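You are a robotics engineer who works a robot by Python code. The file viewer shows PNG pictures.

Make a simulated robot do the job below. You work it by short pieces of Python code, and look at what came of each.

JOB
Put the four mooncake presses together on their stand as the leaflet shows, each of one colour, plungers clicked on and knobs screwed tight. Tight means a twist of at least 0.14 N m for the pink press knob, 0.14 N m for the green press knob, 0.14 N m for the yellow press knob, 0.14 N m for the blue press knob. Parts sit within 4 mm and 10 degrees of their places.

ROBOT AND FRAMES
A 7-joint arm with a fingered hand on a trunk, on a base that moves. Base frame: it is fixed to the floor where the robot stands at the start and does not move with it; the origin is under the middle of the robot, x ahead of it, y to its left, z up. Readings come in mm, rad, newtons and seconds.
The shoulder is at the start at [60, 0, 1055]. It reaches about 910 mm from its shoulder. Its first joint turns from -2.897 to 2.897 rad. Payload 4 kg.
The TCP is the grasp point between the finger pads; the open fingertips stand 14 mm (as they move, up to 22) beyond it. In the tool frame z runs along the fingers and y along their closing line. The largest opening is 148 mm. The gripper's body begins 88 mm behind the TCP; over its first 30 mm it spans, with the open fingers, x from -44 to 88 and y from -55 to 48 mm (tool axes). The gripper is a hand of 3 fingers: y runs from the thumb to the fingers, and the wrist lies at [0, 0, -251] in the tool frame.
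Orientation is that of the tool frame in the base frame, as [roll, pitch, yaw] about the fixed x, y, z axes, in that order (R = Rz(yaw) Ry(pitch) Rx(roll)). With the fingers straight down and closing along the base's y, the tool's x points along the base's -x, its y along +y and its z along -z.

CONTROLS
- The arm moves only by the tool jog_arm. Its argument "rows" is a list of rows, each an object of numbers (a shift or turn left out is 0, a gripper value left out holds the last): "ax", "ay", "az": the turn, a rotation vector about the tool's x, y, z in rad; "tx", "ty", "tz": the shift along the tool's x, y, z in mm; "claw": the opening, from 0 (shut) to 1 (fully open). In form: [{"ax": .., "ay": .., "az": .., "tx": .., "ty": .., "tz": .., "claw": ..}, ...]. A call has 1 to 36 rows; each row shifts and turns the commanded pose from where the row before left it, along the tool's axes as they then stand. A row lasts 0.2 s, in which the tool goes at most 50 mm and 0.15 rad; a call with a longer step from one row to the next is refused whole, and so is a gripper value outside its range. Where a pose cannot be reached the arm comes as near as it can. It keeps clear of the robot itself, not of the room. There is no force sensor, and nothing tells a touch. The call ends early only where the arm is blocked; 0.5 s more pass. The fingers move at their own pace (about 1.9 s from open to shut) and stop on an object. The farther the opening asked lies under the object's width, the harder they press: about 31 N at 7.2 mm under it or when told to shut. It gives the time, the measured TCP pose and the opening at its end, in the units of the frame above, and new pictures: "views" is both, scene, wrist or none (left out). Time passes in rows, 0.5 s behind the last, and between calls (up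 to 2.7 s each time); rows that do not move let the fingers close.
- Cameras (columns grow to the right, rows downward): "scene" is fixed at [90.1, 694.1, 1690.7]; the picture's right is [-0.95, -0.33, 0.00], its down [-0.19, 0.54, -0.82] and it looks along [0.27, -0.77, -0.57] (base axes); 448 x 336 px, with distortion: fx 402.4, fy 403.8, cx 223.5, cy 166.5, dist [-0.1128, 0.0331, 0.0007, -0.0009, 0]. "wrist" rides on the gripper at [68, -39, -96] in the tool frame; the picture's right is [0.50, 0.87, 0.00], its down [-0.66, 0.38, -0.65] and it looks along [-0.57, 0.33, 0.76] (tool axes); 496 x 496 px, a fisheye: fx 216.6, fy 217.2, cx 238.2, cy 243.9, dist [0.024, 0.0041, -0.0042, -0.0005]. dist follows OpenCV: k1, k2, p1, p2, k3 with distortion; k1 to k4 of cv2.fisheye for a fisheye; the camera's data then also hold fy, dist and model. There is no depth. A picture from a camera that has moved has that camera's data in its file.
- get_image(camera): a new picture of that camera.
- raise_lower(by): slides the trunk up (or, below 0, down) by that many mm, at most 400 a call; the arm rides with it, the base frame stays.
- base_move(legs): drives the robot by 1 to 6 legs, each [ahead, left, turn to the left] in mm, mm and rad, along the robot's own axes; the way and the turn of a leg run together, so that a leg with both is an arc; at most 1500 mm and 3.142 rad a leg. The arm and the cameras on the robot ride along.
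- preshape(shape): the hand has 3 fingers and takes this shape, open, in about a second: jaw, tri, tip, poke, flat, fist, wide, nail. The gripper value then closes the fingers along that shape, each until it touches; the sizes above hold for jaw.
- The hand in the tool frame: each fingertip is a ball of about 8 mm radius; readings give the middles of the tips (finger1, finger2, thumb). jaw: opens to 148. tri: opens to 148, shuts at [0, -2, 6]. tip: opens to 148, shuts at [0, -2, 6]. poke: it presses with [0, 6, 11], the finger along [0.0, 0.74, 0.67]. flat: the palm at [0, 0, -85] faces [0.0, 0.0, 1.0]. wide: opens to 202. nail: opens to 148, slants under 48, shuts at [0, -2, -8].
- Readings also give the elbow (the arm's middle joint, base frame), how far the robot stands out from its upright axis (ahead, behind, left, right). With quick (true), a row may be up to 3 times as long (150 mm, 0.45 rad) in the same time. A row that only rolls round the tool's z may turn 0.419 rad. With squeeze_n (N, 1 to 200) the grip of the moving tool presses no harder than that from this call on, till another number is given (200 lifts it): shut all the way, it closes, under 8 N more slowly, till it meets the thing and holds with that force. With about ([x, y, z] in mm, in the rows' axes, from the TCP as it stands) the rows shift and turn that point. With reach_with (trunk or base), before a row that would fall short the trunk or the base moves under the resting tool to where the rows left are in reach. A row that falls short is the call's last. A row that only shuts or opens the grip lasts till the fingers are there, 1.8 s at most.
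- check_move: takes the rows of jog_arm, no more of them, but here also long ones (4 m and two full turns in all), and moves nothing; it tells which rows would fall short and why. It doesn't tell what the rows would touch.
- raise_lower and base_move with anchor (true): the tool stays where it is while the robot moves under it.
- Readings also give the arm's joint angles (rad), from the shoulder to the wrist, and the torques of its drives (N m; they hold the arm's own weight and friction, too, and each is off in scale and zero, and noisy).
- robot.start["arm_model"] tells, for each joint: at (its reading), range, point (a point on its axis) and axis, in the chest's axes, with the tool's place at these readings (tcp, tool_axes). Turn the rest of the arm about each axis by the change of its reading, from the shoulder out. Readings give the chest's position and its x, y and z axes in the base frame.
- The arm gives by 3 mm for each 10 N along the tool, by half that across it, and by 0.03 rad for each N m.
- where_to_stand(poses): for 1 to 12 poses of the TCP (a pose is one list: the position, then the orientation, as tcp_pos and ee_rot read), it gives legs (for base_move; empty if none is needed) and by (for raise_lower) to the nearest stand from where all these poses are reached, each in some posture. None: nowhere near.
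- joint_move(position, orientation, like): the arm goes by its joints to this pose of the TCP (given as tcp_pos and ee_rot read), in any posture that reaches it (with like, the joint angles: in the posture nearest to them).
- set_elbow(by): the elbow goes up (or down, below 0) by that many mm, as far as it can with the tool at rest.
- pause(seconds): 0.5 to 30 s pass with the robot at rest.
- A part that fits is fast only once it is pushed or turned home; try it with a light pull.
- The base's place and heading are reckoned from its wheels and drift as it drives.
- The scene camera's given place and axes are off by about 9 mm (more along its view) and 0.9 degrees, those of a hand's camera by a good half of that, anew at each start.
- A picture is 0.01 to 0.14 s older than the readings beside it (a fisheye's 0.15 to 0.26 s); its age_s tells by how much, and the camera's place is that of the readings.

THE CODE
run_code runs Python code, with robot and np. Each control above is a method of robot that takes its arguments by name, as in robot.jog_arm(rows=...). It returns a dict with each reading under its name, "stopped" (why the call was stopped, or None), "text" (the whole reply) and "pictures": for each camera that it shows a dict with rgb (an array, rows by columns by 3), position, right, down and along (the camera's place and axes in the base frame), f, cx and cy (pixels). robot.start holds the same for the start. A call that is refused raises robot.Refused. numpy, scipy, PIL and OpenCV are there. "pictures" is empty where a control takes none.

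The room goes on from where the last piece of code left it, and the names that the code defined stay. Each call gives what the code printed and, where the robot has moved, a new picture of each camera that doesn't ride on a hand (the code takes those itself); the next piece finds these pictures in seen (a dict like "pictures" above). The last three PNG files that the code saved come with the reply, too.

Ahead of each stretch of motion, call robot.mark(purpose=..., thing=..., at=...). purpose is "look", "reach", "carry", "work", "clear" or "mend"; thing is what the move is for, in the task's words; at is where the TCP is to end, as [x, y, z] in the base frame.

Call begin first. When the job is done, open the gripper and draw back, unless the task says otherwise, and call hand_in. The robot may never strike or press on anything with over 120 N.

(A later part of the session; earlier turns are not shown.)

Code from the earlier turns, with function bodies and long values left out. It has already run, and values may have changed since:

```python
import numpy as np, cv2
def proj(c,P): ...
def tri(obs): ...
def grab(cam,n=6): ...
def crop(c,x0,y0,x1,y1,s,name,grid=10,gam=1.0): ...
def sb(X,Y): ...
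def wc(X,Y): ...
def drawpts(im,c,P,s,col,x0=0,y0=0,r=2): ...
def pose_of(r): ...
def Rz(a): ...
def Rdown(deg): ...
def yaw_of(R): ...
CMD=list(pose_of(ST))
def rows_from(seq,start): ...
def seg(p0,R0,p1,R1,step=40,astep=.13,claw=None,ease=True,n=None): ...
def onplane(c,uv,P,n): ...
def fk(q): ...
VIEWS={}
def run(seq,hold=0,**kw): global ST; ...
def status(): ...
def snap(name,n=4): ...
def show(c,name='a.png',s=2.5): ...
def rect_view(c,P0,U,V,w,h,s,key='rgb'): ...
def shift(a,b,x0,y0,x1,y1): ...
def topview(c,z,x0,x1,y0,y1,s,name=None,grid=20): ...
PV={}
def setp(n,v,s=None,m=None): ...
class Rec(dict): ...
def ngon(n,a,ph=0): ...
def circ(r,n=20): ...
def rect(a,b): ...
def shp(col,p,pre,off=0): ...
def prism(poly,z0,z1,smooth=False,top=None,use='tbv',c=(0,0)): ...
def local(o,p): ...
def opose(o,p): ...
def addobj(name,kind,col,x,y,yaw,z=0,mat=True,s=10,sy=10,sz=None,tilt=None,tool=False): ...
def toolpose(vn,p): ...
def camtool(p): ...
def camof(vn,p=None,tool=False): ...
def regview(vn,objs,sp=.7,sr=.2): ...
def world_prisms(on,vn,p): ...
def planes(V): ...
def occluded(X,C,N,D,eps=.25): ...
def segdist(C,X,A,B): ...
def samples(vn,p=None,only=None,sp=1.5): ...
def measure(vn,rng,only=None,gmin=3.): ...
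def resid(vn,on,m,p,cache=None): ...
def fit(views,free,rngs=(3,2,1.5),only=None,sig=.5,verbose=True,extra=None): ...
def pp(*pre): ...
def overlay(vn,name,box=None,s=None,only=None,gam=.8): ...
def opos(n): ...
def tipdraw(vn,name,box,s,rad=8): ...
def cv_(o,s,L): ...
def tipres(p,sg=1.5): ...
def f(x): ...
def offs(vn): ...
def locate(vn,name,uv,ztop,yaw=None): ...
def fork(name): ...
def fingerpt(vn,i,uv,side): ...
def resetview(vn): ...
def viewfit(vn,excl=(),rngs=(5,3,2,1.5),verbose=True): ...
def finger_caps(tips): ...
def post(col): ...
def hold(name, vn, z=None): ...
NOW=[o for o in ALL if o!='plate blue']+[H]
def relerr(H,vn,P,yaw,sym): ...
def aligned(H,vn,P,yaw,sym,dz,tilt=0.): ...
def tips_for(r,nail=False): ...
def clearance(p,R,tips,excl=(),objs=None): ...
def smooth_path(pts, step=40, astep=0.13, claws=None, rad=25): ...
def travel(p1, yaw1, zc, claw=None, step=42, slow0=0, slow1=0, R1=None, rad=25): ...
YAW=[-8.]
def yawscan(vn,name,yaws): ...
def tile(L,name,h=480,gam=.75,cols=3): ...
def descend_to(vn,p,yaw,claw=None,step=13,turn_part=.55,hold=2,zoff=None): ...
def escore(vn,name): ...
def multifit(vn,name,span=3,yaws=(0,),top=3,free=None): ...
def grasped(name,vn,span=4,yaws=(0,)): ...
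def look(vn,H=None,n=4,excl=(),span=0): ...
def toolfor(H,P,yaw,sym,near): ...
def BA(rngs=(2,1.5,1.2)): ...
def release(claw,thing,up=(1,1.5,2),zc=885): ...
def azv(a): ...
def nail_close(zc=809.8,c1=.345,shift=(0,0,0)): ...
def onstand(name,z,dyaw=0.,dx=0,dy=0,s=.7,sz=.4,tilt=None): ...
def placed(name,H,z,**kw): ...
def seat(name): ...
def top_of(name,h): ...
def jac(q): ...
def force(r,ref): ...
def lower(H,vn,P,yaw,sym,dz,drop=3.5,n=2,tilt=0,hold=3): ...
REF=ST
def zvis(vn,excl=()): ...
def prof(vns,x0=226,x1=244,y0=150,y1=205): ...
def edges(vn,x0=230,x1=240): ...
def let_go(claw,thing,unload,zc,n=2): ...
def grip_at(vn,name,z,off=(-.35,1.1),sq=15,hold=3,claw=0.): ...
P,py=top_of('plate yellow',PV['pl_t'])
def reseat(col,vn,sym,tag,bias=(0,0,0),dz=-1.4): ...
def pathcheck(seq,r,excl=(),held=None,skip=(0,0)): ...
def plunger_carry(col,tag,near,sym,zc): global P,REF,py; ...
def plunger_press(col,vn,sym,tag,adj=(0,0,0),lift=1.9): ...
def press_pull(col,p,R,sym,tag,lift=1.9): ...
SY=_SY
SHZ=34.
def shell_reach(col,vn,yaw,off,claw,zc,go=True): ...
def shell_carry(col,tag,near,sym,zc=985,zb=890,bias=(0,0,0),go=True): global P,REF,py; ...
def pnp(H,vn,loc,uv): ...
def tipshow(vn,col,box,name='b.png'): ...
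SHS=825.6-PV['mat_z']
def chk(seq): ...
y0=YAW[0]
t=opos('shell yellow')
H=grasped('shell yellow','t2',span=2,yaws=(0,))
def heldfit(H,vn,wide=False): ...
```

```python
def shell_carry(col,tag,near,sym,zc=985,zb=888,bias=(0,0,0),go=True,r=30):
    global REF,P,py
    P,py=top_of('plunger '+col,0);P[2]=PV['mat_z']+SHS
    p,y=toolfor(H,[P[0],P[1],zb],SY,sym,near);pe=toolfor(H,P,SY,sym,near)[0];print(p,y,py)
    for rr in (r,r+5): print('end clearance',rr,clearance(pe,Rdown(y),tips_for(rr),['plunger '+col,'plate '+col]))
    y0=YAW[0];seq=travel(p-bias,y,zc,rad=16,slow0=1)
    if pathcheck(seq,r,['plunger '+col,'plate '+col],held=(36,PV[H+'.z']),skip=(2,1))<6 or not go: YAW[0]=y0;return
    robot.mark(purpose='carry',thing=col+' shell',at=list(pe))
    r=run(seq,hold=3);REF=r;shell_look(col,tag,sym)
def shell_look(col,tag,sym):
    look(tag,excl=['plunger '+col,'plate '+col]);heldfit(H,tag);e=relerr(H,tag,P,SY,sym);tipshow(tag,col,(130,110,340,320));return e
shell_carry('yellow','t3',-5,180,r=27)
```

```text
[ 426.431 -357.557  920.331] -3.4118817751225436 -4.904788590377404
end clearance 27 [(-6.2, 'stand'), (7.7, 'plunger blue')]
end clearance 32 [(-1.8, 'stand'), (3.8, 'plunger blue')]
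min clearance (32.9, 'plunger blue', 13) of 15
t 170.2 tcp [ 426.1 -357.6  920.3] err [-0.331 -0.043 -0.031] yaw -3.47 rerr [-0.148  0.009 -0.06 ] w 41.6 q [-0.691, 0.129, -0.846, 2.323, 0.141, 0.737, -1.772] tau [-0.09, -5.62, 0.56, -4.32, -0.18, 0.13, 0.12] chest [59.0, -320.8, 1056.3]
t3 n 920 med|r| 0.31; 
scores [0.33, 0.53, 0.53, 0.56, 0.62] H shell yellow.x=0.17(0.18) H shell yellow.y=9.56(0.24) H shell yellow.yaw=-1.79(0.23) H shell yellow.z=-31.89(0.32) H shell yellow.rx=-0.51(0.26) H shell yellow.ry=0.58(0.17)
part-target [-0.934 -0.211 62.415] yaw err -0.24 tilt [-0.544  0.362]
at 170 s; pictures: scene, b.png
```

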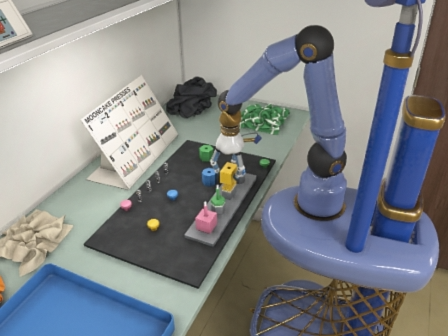

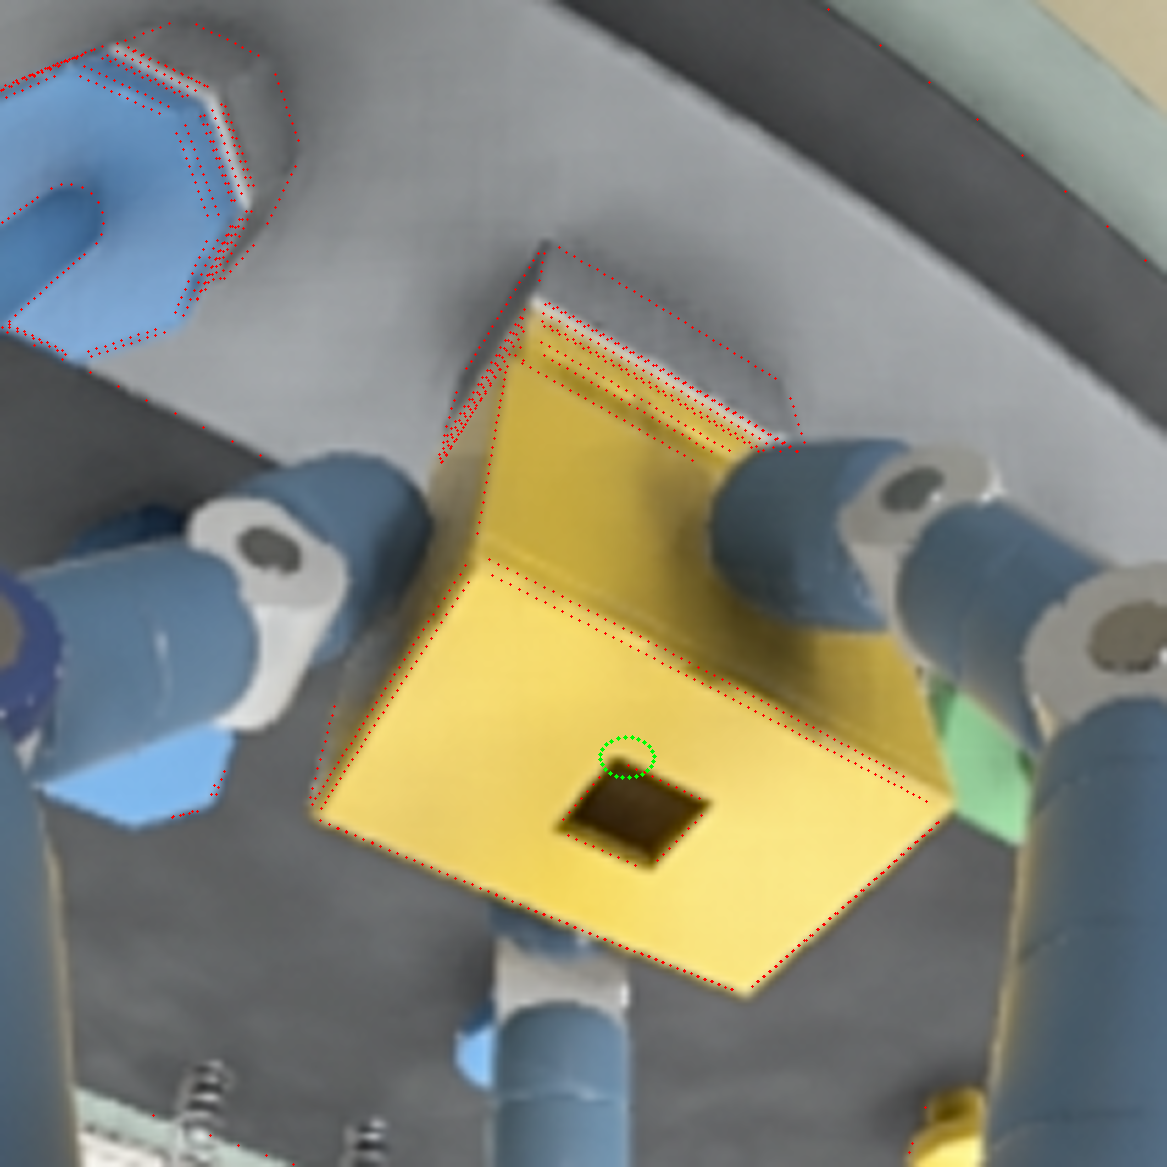

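```python
r=lower(H,'t3',P+[-.2,-.2,0],SY,180,45.,drop=5,n=2);print(force(r,REF))
e=shell_look('yellow','t4',180)
```

```text
part-target [-0.734 -0.011 62.415] yaw err -0.24 tilt [-0.544  0.362]
t 171.5 tcp [ 427.  -358.3  902.7] err [-0.205 -0.751 -0.216] yaw -3.47 rerr [-0.155 -0.106 -0.303] w 42.1 q [-0.702, 0.197, -0.874, 2.339, 0.236, 0.688, -1.861] tau [0.09, -5.98, 0.13, -4.02, -0.2, 0.14, 0.12] chest [59.1, -320.8, 1055.8]
[ 0.368  0.455 -0.249]
t4 n 983 med|r| 0.34; 
scores [0.36, 0.52, 0.53, 0.56, 0.56] H shell yellow.x=-0.51(0.18) H shell yellow.y=9.74(0.17) H shell yellow.yaw=-1.58(0.21) H shell yellow.z=-31.55(0.33) H shell yellow.rx=-0.56(0.22) H shell yellow.ry=0.99(0.18)
part-target [-0.162  0.41  45.28 ] yaw err -0.15 tilt [-0.563  0.777]
at 172 s; pictures: scene, b.png
```

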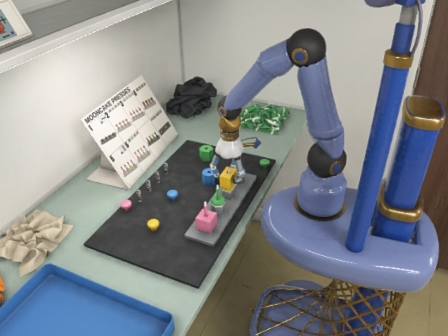

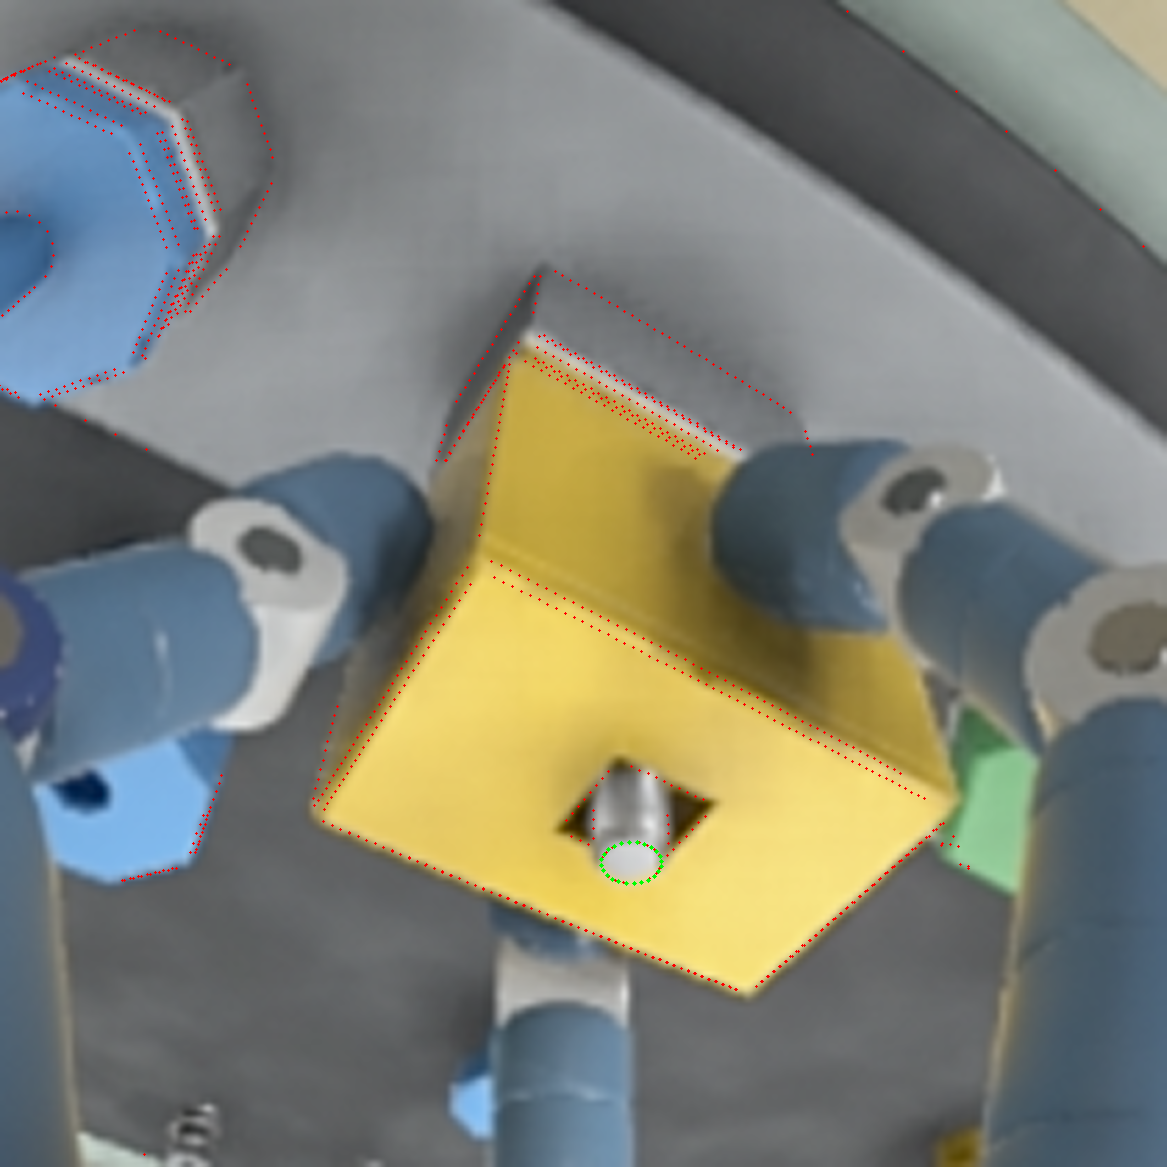

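```python
def shell_seat(col,vn,tag,sym,bias=(0,0,0),tilt=.5):
    p,R=aligned(H,vn,P+bias,SY,sym,34.,tilt=tilt);mid=np.array([p[0],p[1],CMD[0][2]-2])
    r=run([(mid,R,None)]+seg(mid,R,p,R,n=2,ease=False));F=force(r,REF);print(F)
    if F[2]<5:
        r=run([(p-[0,0,u],R,None) for u in (6,14,23,30,34,35.5)],hold=3);print(force(r,REF))
    else: run([(p,R,None)])
    return shell_look(col,tag,sym)
e=shell_seat('yellow','t4','t5',180,bias=(0,-.2,0))
```

```text
part-target [-0.162  0.61  45.28 ] yaw err -0.15 tilt [-0.563  0.777]
t 172.5 tcp [ 427.3 -357.9  892. ] err [0.12  0.415 0.415] yaw -2.84 rerr [-0.398 -0.066  0.172] w 41.4 q [-0.668, 0.225, -0.846, 2.356, 0.283, 0.646, -1.915] tau [-0.01, -6.61, 0.21, -4.02, -0.06, -0.05, 0.11] chest [59.0, -320.8, 1055.8]
[-0.326  0.052 -0.074]
t 174.4 tcp [ 427.7 -358.7  858.2] err [ 0.52  -0.385  2.115] yaw -3.18 rerr [-0.27  -0.014 -0.17 ] w 41.8 q [-0.555, 0.323, -0.742, 2.381, 0.428, 0.552, -2.051] tau [-0.22, -7.1, 0.77, -3.37, 0.16, -0.28, 0.02] chest [58.6, -320.9, 1055.8]
[-1.15  -0.649  2.321]
t5 n 889 med|r| 0.21; 
scores [0.31, 0.32, 0.32, 0.32, 0.54] H shell yellow.x=-0.12(0.19) H shell yellow.y=10.53(0.19) H shell yellow.yaw=-1.86(0.20) H shell yellow.z=-31.66(0.28) H shell yellow.rx=-0.47(0.26) H shell yellow.ry=0.83(0.15)
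part-target [0.815 0.728 0.752] yaw err -0.01 tilt [-0.339  0.514]
at 174 s; pictures: scene, b.png
```

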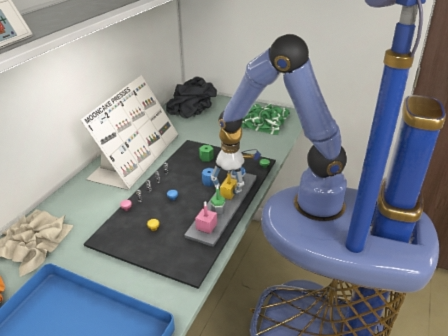

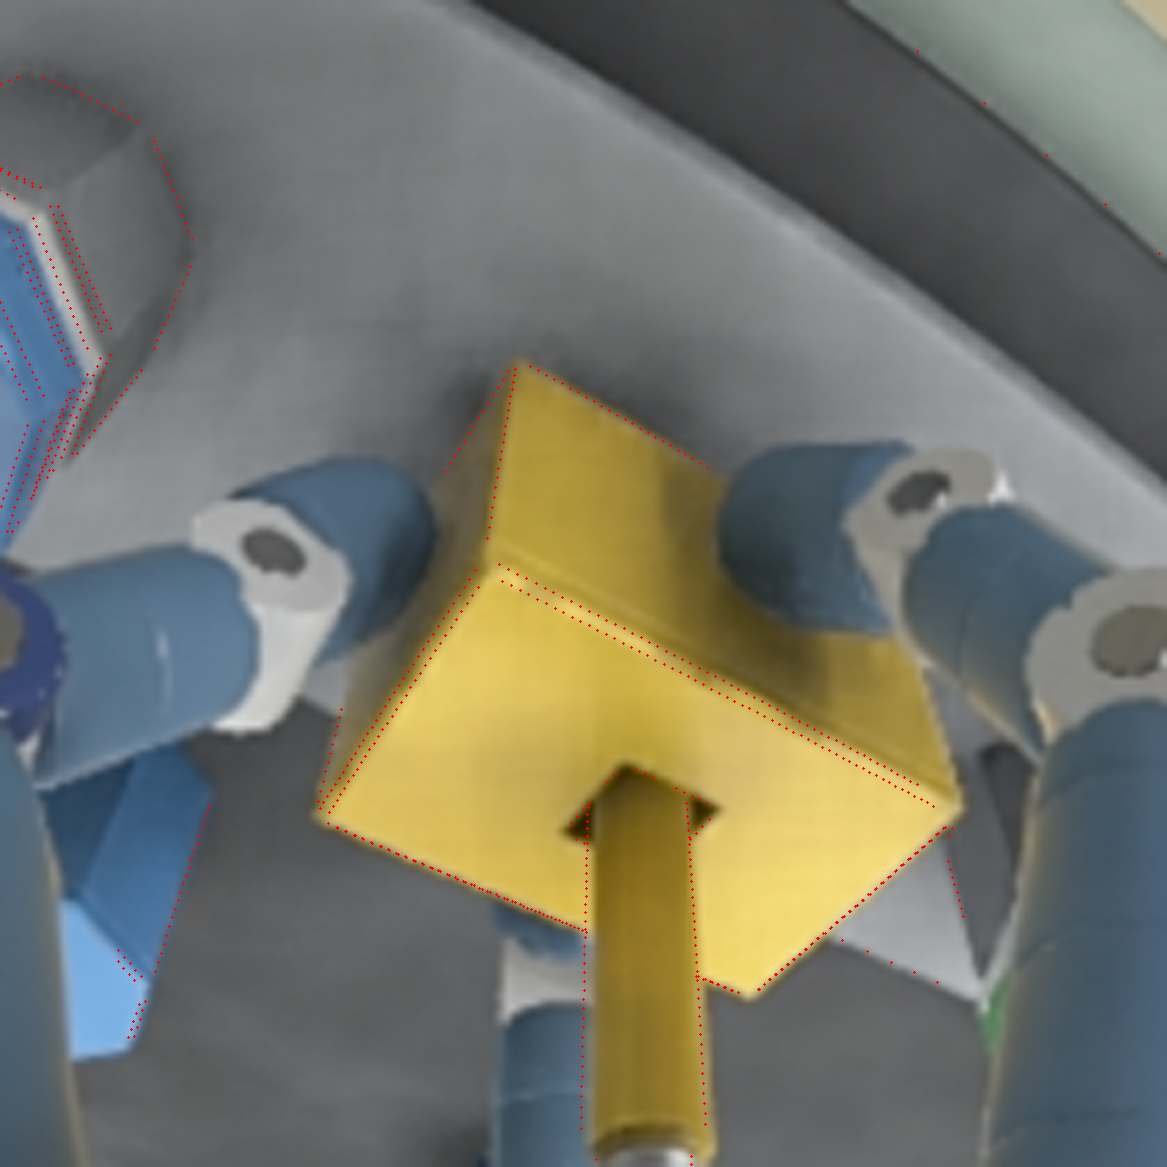

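```python
p0,R=CMD[0].copy(),CMD[1];robot.mark(purpose='clear',thing='yellow shell',at=[p0[0],p0[1]+5,958])
run([(p0+azv(85)*4.5+[0,0,2],R,.345)])
placed('shell yellow',H,SHS)
shell_reach('blue','k1',PV['shell blue.yaw'],(-.35,1.1),.48,958)
```

```text
t 175.1 tcp [ 426.9 -354.1  859.2] err [-0.672 -0.267  1.115] yaw -3.24 rerr [-0.158 -0.078 -0.227] w 45.4 q [-0.572, 0.319, -0.745, 2.382, 0.419, 0.555, -2.026] tau [-1.35, -8.11, 1.29, -3.36, 0.38, 0.15, 0.09] chest [58.9, -321.0, 1055.8]
min clearance (10.7, 'stand', 8) of 9
[ 524.666 -414.025  841.169] [(3.2, 'shell blue'), (10.4, 'stand')]
t 177.6 tcp [ 525.7 -413.8  842.3] err [1.034 0.225 0.631] yaw 0.43 rerr [-0.146 -0.231 -0.19 ] w 70.4 q [-0.332, 0.611, -0.686, 2.007, 0.581, 0.721, -2.297] tau [-0.12, -12.03, -1.35, -3.17, -0.16, 0.09, 0.13] chest [59.1, -320.8, 1056.1]
k1 n 1796 med|r| 0.36; 
k1 n 345 med|r| 0.19; 
shell blue.x=524.09(0.06) shell blue.y=-412.60(0.08) shell blue.yaw=0.82(0.51) shell blue.z=0.00(0.00)
at 178 s; pictures: scene, a.png
```

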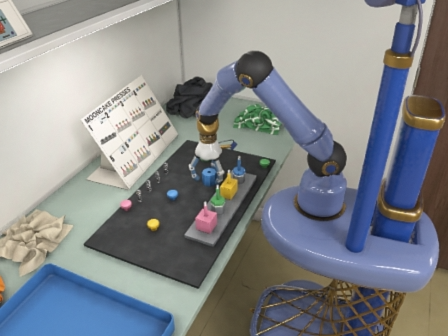

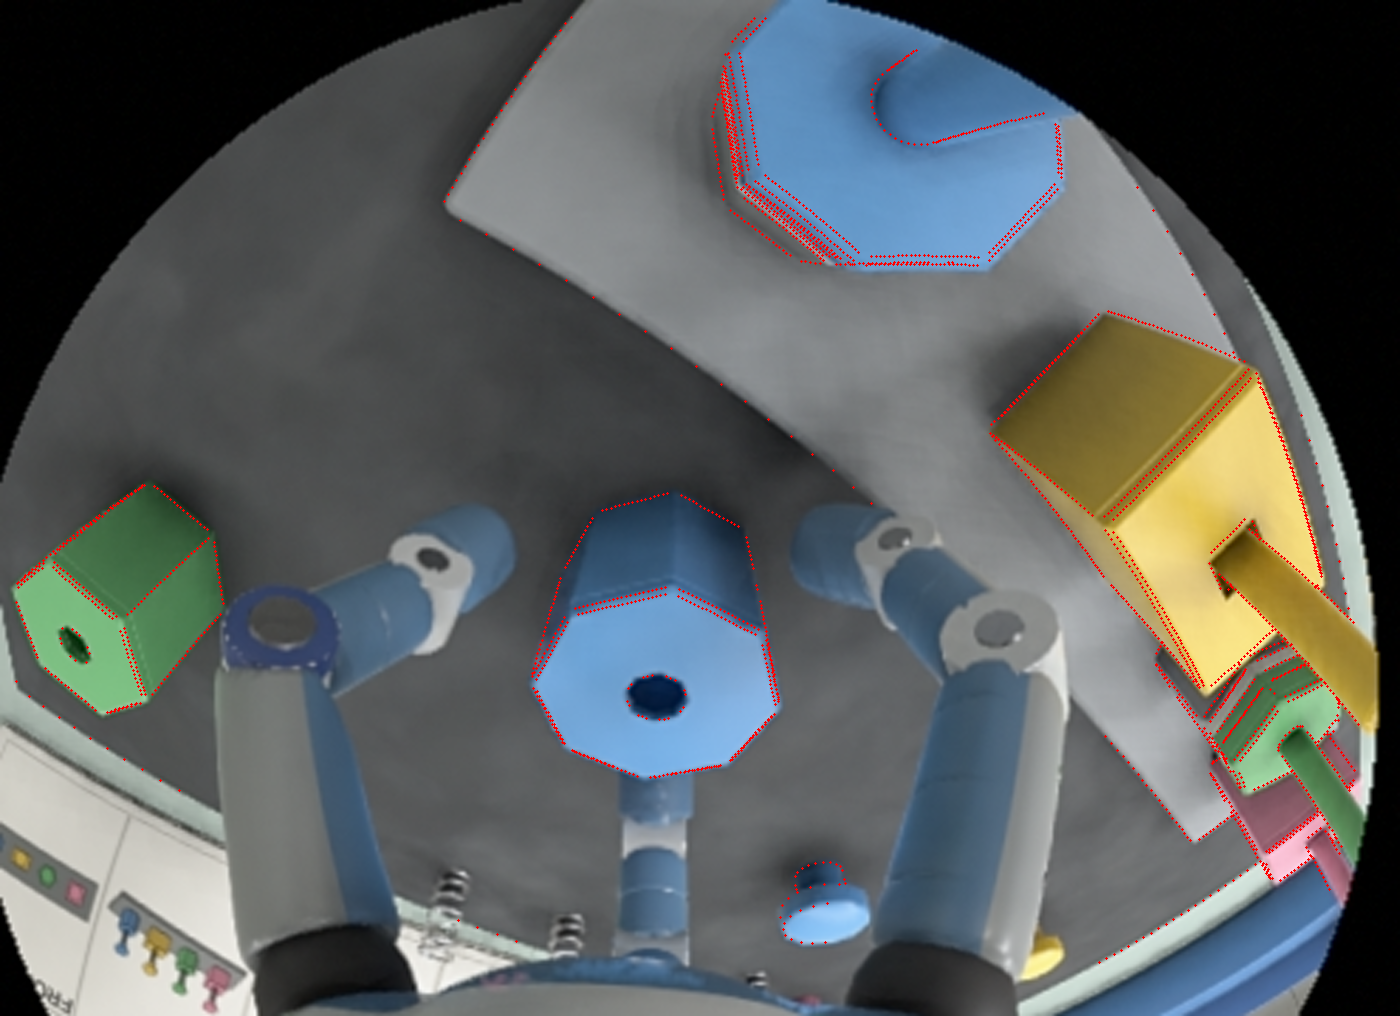

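```python
grip_at('k1','shell blue',PV['mat_z']+SHZ,off=(-.35,1.1),sq=15,hold=2)
H=grasped('shell blue','k2',span=1,yaws=(0,));VIEWS['k2']['objs']=list(NOW);sc=heldfit(H,'k2');overlay('k2','a.png',(130,130,340,320))
if sc<.5 and abs(PV[H+'.rx'])<3 and abs(PV[H+'.ry'])<3: shell_carry('blue','k3',-5,45,r=30)
```

```text
corr [ 0.218  0.821 -1.092]
t 179.6 tcp [ 525.  -412.8  841.8] err [0.116 0.404 1.222] yaw 0.43 rerr [-0.146 -0.231 -0.19 ] w 45.9 q [-0.333, 0.611, -0.682, 2.007, 0.581, 0.719, -2.293] tau [0.11, -11.61, -1.52, -3.54, -0.1, 0.15, 0.09] chest [59.1, -320.8, 1056.1]
[[27.5, 15.9, 5.4], [-26.3, 15.7, 5.0], [0.2, -28.9, 5.3]]
k2 n 1786 med|r| 0.38; 
scores [0.55, 0.55, 0.55] shell blue.x=524.59(0.06) shell blue.y=-412.55(0.09) shell blue.yaw=0.73(0.59) shell blue.z=0.00(0.00)
H shell blue.x=0.06(0.00) H shell blue.y=0.98(0.00) H shell blue.yaw=0.32(0.00) H shell blue.z=-34.45(0.00) H shell blue.rx=0.00(0.00) H shell blue.ry=0.00(0.00)
scores [0.37, 0.37, 0.38, 0.38, 0.39] H shell blue.x=-0.85(0.20) H shell blue.y=1.12(0.24) H shell blue.yaw=0.54(0.55) H shell blue.z=-33.60(0.28) H shell blue.rx=0.68(0.28) H shell blue.ry=0.77(0.18)
[ 419.69  -440.255  921.598] -5.44900017552103 -4.904788590377404
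end clearance 30 [(-7.0, 'stand'), (32.4, 'shell yellow')]
end clearance 35 [(-1.9, 'stand'), (32.2, 'shell yellow')]
min clearance (44.1, 'held-shell yellow', 8) of 10
t 182.4 tcp [ 421.4 -440.3  923.3] err [ 1.71  -0.045  1.702] yaw -5.65 rerr [-0.034  0.003 -0.2  ] w 46.1 q [-0.524, 0.199, -0.965, 2.269, 0.232, 0.77, -2.079] tau [0.37, -5.1, 0.45, -4.09, -0.07, 0.07, 0.08] chest [59.0, -320.8, 1055.7]
k3 n 538 med|r| 0.17; 
scores [0.35, 0.35, 0.36, 0.36, 0.51] H shell blue.x=-1.23(0.25) H shell blue.y=0.44(0.21) H shell blue.yaw=0.83(0.54) H shell blue.z=-33.35(0.30) H shell blue.rx=0.79(0.26) H shell blue.ry=1.12(0.21)
part-target [ 1.109 -1.161 63.983] yaw err 0.08 tilt [0.723 1.096]
at 182 s; pictures: scene, a.png, b.png
```

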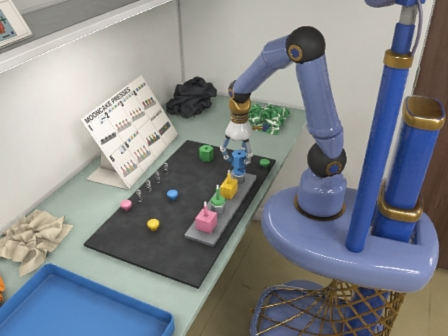

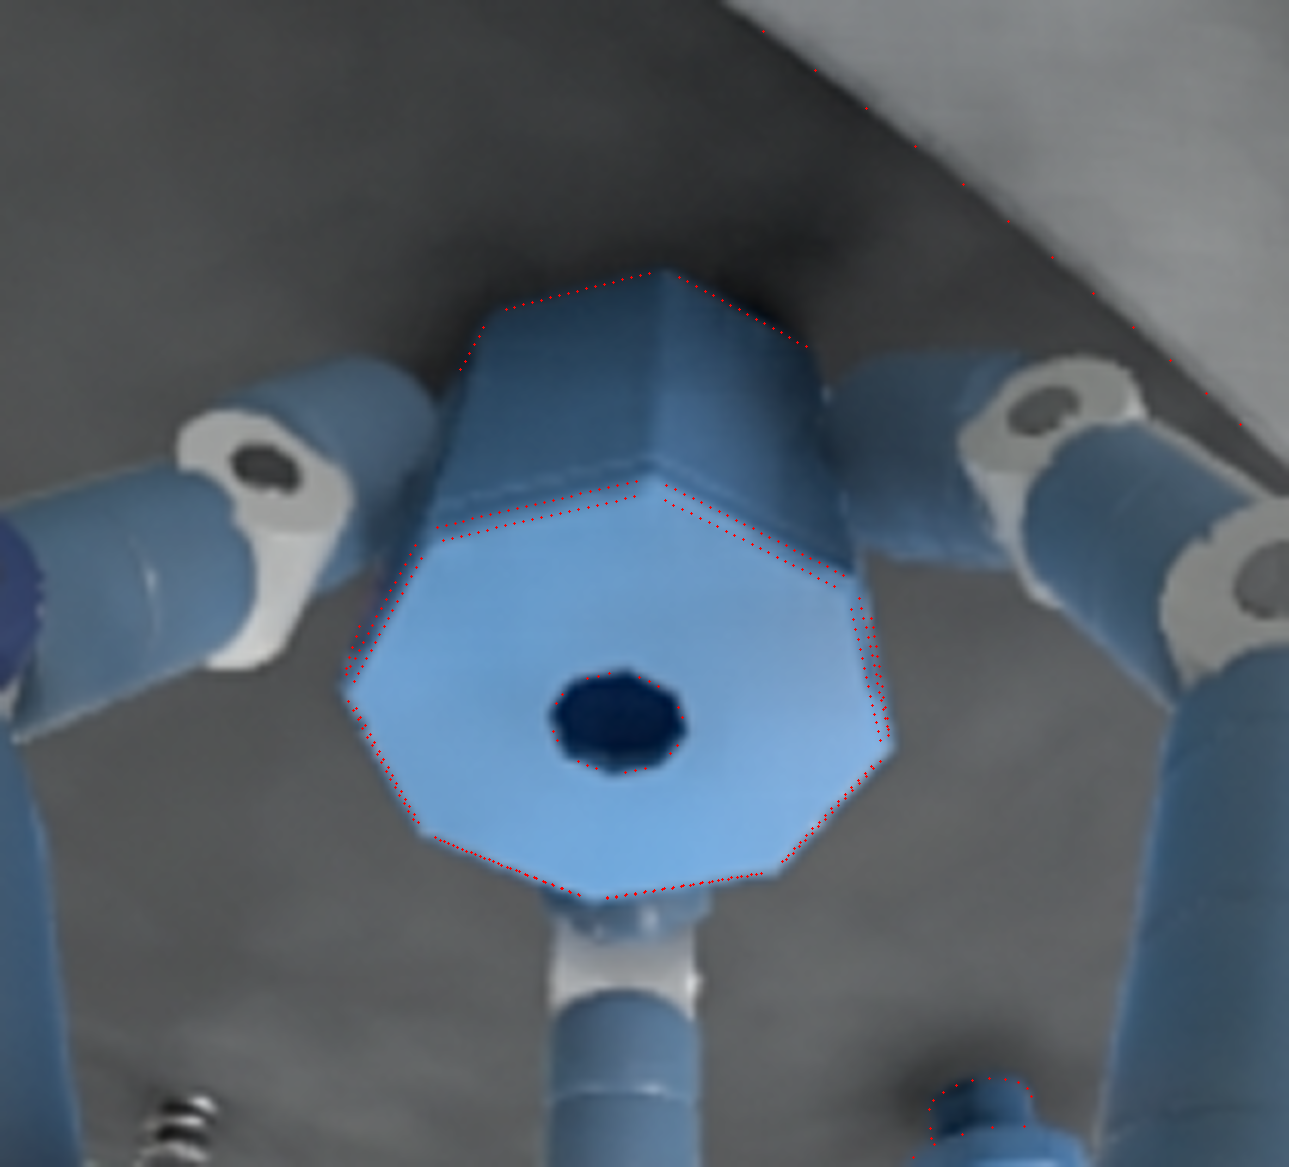

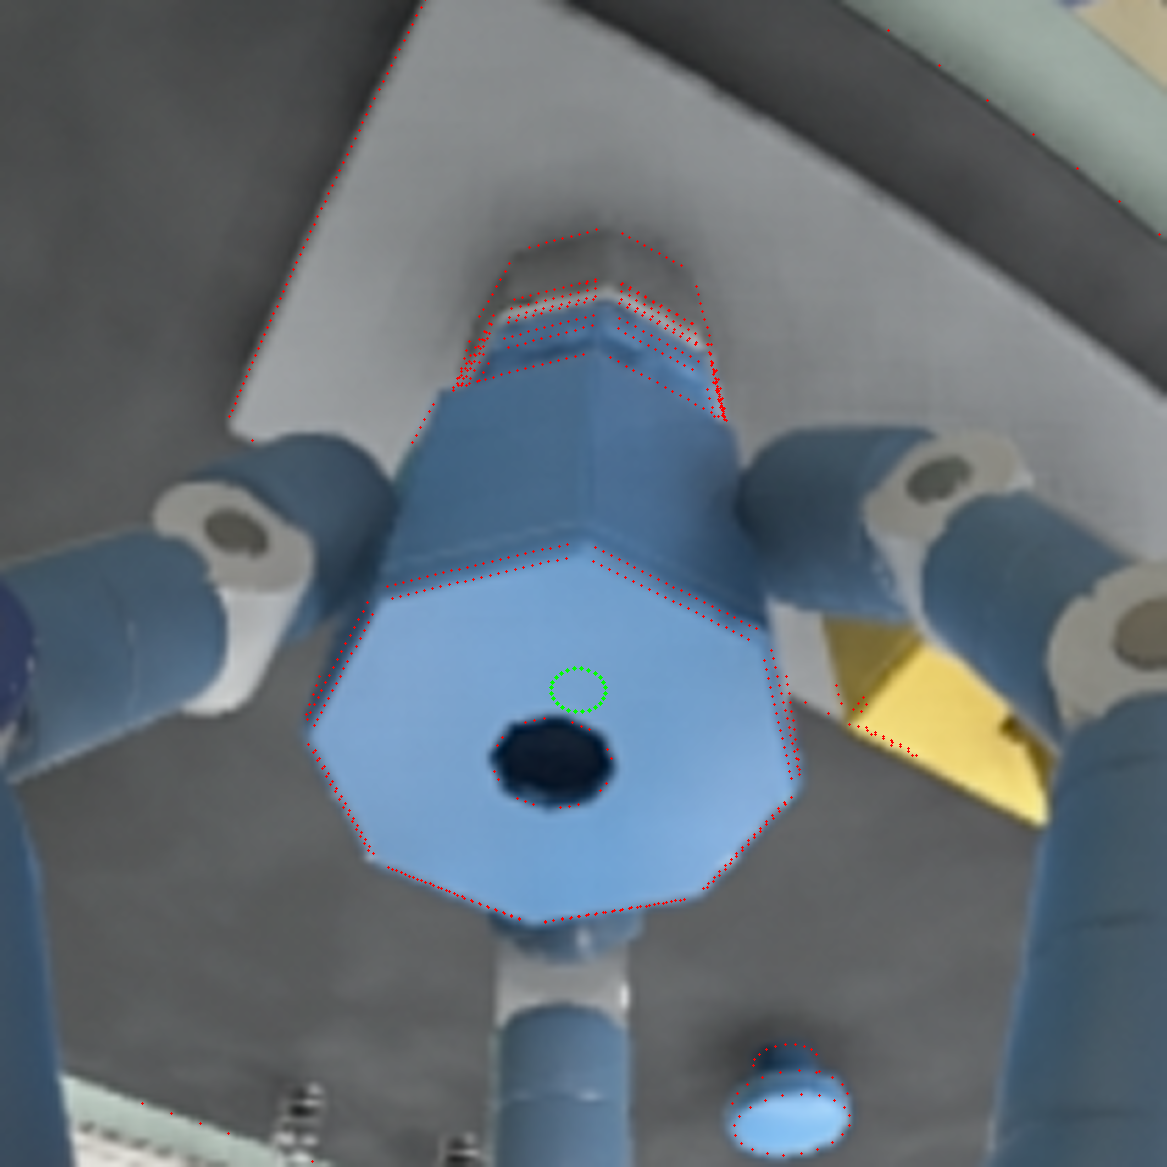

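```python
r=lower(H,'k3',P+[.2,-.2,0],SY,45,45.,drop=6,n=2,tilt=.7);print(force(r,REF))
e=shell_look('blue','k4',45)
```

```text
part-target [ 0.909 -0.961 63.983] yaw err 0.08 tilt [0.723 1.096]
t 183.9 tcp [ 418.6 -439.   902.8] err [0.266 0.    0.169] yaw -5.60 rerr [ 0.071  0.176 -0.069] w 45.9 q [-0.51, 0.248, -0.96, 2.309, 0.314, 0.698, -2.152] tau [-0.02, -6.07, -0.07, -4.11, -0.12, 0.13, 0.12] chest [59.0, -320.8, 1055.9]
[ 0.608 -0.125 -2.54 ]
k4 n 579 med|r| 0.17; 
scores [0.33, 0.33, 0.33, 0.33, 0.47] H shell blue.x=-0.69(0.19) H shell blue.y=-0.03(0.18) H shell blue.yaw=0.14(0.53) H shell blue.z=-33.52(0.31) H shell blue.rx=0.83(0.24) H shell blue.ry=0.72(0.17)
part-target [-0.026 -0.594 44.331] yaw err -0.60 tilt [0.37  0.055]
at 184 s; pictures: scene, b.png
```

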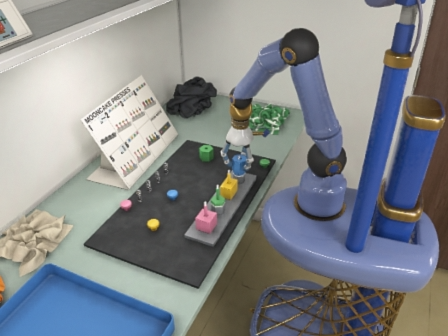

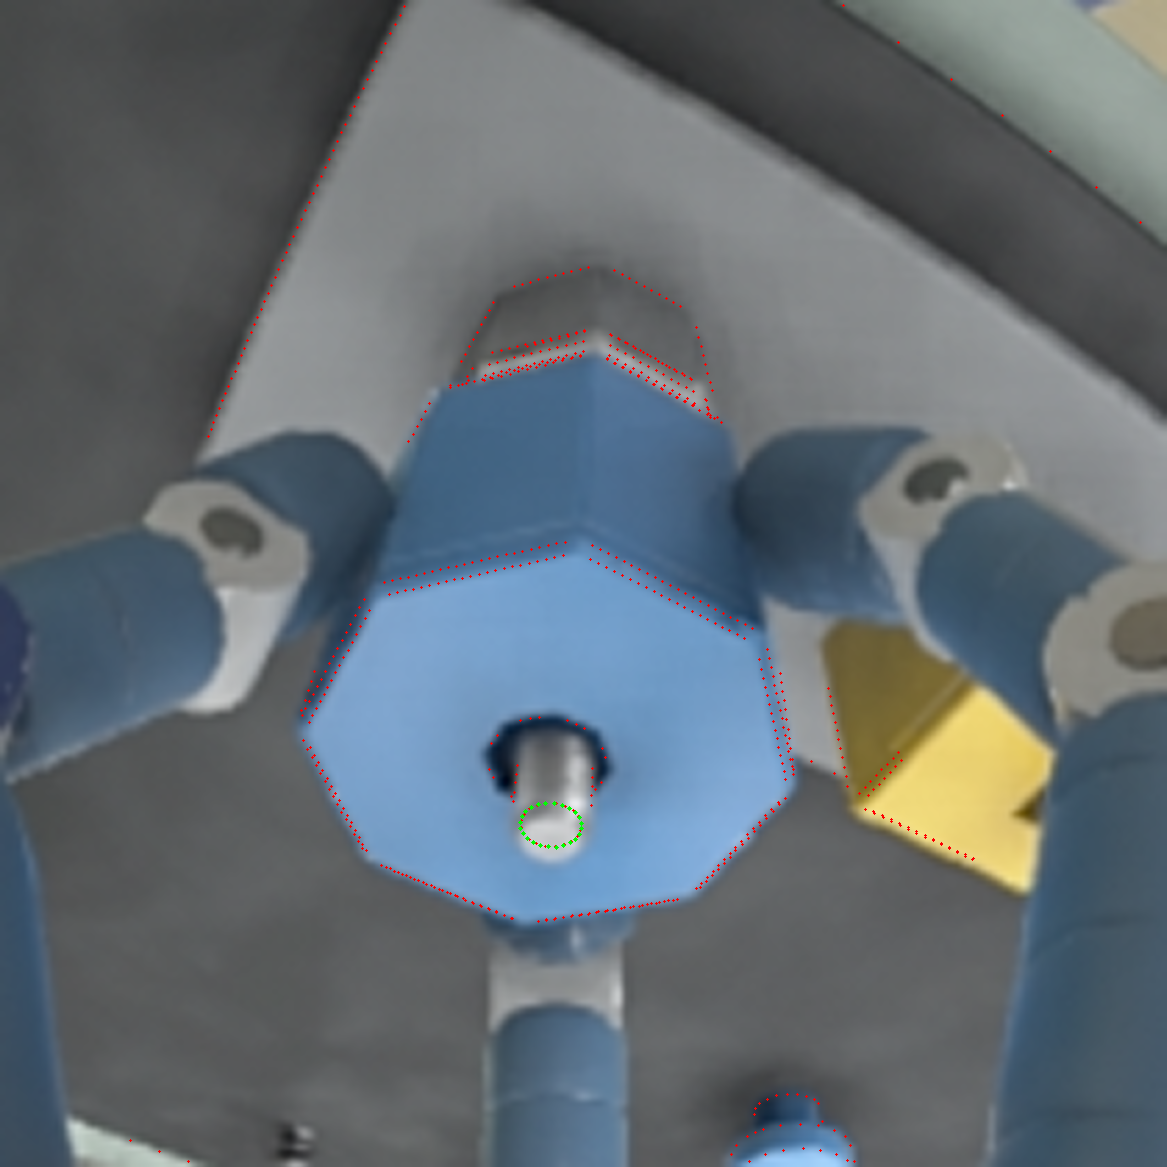

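```python
pp('plunger blue.','plate blue.','plunger yellow.','plunger green.','k4.')
def around(vn,Pt,r,only=None,s=None):
    u,v=proj(camof(vn),np.array([Pt]))[0];return overlay(vn,None,(u-r,v-r,u+r,v+r),s=s or 230/r,only=only,gam=1)
tip=opos('plunger blue')+[0,0,64]
L=[];
for vn in VIEWS:
    v=VIEWS[vn]
    if v['model']!='fisheye' or 'plunger blue' not in v.get('objs',[]): continue
    u,w=proj(camof(vn),np.array([tip]))[0]
    if 20<u<476 and 20<w<335: print(vn,round(u),round(w),round(np.linalg.norm(camof(vn)['position']-tip)),end='; ')
tile([around(vn,tip,20) for vn in ('s3','s5','t3','t4','k4','f3')],'a.png',h=460)
```

```text
plunger blue.x=-0.50(0.11) plunger blue.y=-135.44(0.09) plunger blue.yaw=0.00(1.93) plunger blue.z=52.48(0.00)
plate blue.x=-0.56(0.20) plate blue.y=-135.53(0.21) plate blue.yaw=-0.93(1.36) plate blue.z=43.43(0.39)
plunger yellow.x=-0.10(0.07) plunger yellow.y=-45.25(0.07) plunger yellow.yaw=0.00(0.24) plunger yellow.z=51.98(0.00)
plunger green.x=0.00(0.05) plunger green.y=44.95(0.06) plunger green.yaw=0.00(0.44) plunger green.z=52.18(0.00)
k4.dx=0.47(0.09) k4.ax=-0.08(0.03) k4.dy=-0.31(0.09) k4.ay=0.00(0.05) k4.dz=0.01(0.13) k4.az=-0.01(0.02)
w3 114 298 165; w4a 110 306 158; w4b 108 308 158; w4c 111 302 159; w5 107 307 158; e2 177 20 189; e3 42 294 233; e4a 37 302 231; e4b 36 303 231; e4c 37 300 232; e5 35 302 230; f3 54 330 332; s3 27 282 321; t1 272 24 304; t2 271 29 304; t3 105 180 131; t4 88 193 117; t5 32 255 91; k3 234 234 131; k4 229 258 117;
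at 184 s; pictures: none, as the robot has not moved
```

View a.png

```text
The path a.png is not an absolute path, it should start with `/`. Maybe you meant /a.png?
```

```python
tile([around(vn,tip,20) for vn in ('s3','w5','t3','t4','k4','e5')],'c.png',h=460)
overlay('t4','b.png',(50,100,200,250))
```

```text
at 184 s; pictures: c.png, b.png
```

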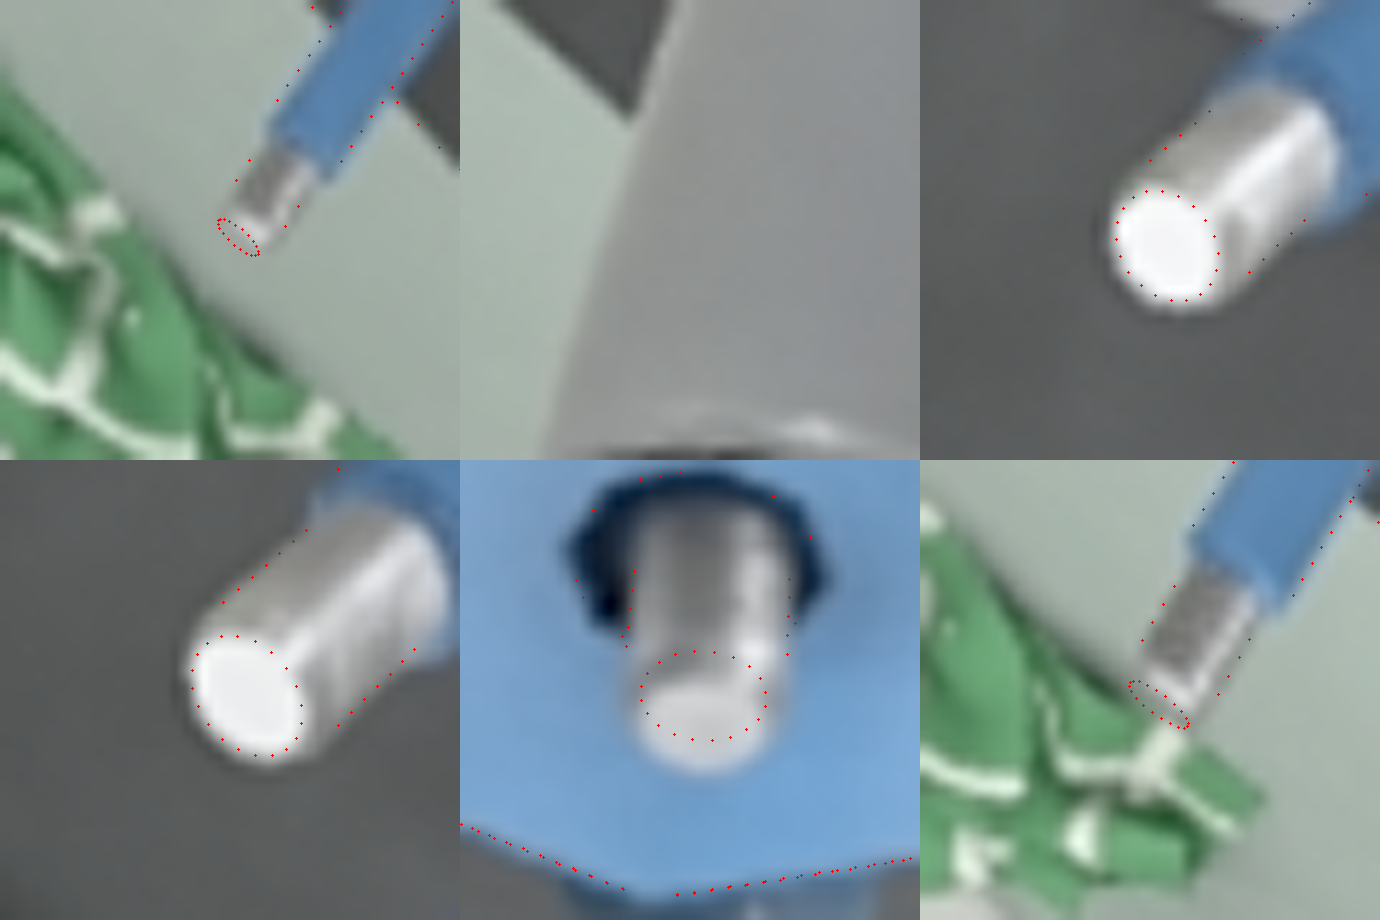

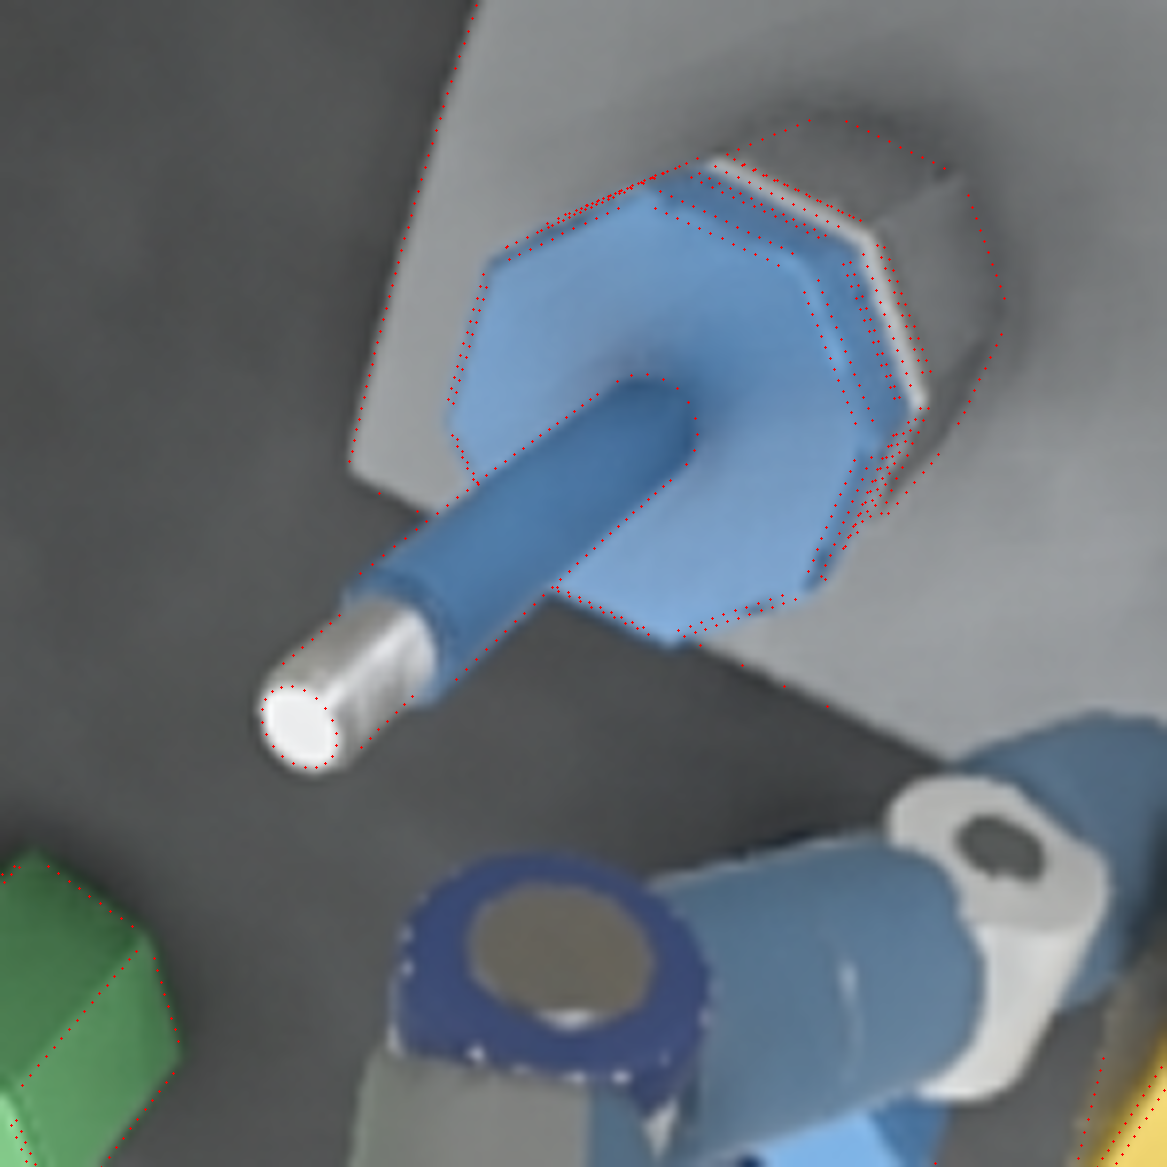

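```python
Pp=opos('plate blue')+azv(205)*20
tile([around(vn,Pp,22,only=['stand','plate blue']) for vn in ('k3','k4')]+[around(vn,Pp,22,only=[]) for vn in ('k3','k4')],'c.png',h=640,cols=2)
```

```text
at 184 s; pictures: c.png
```

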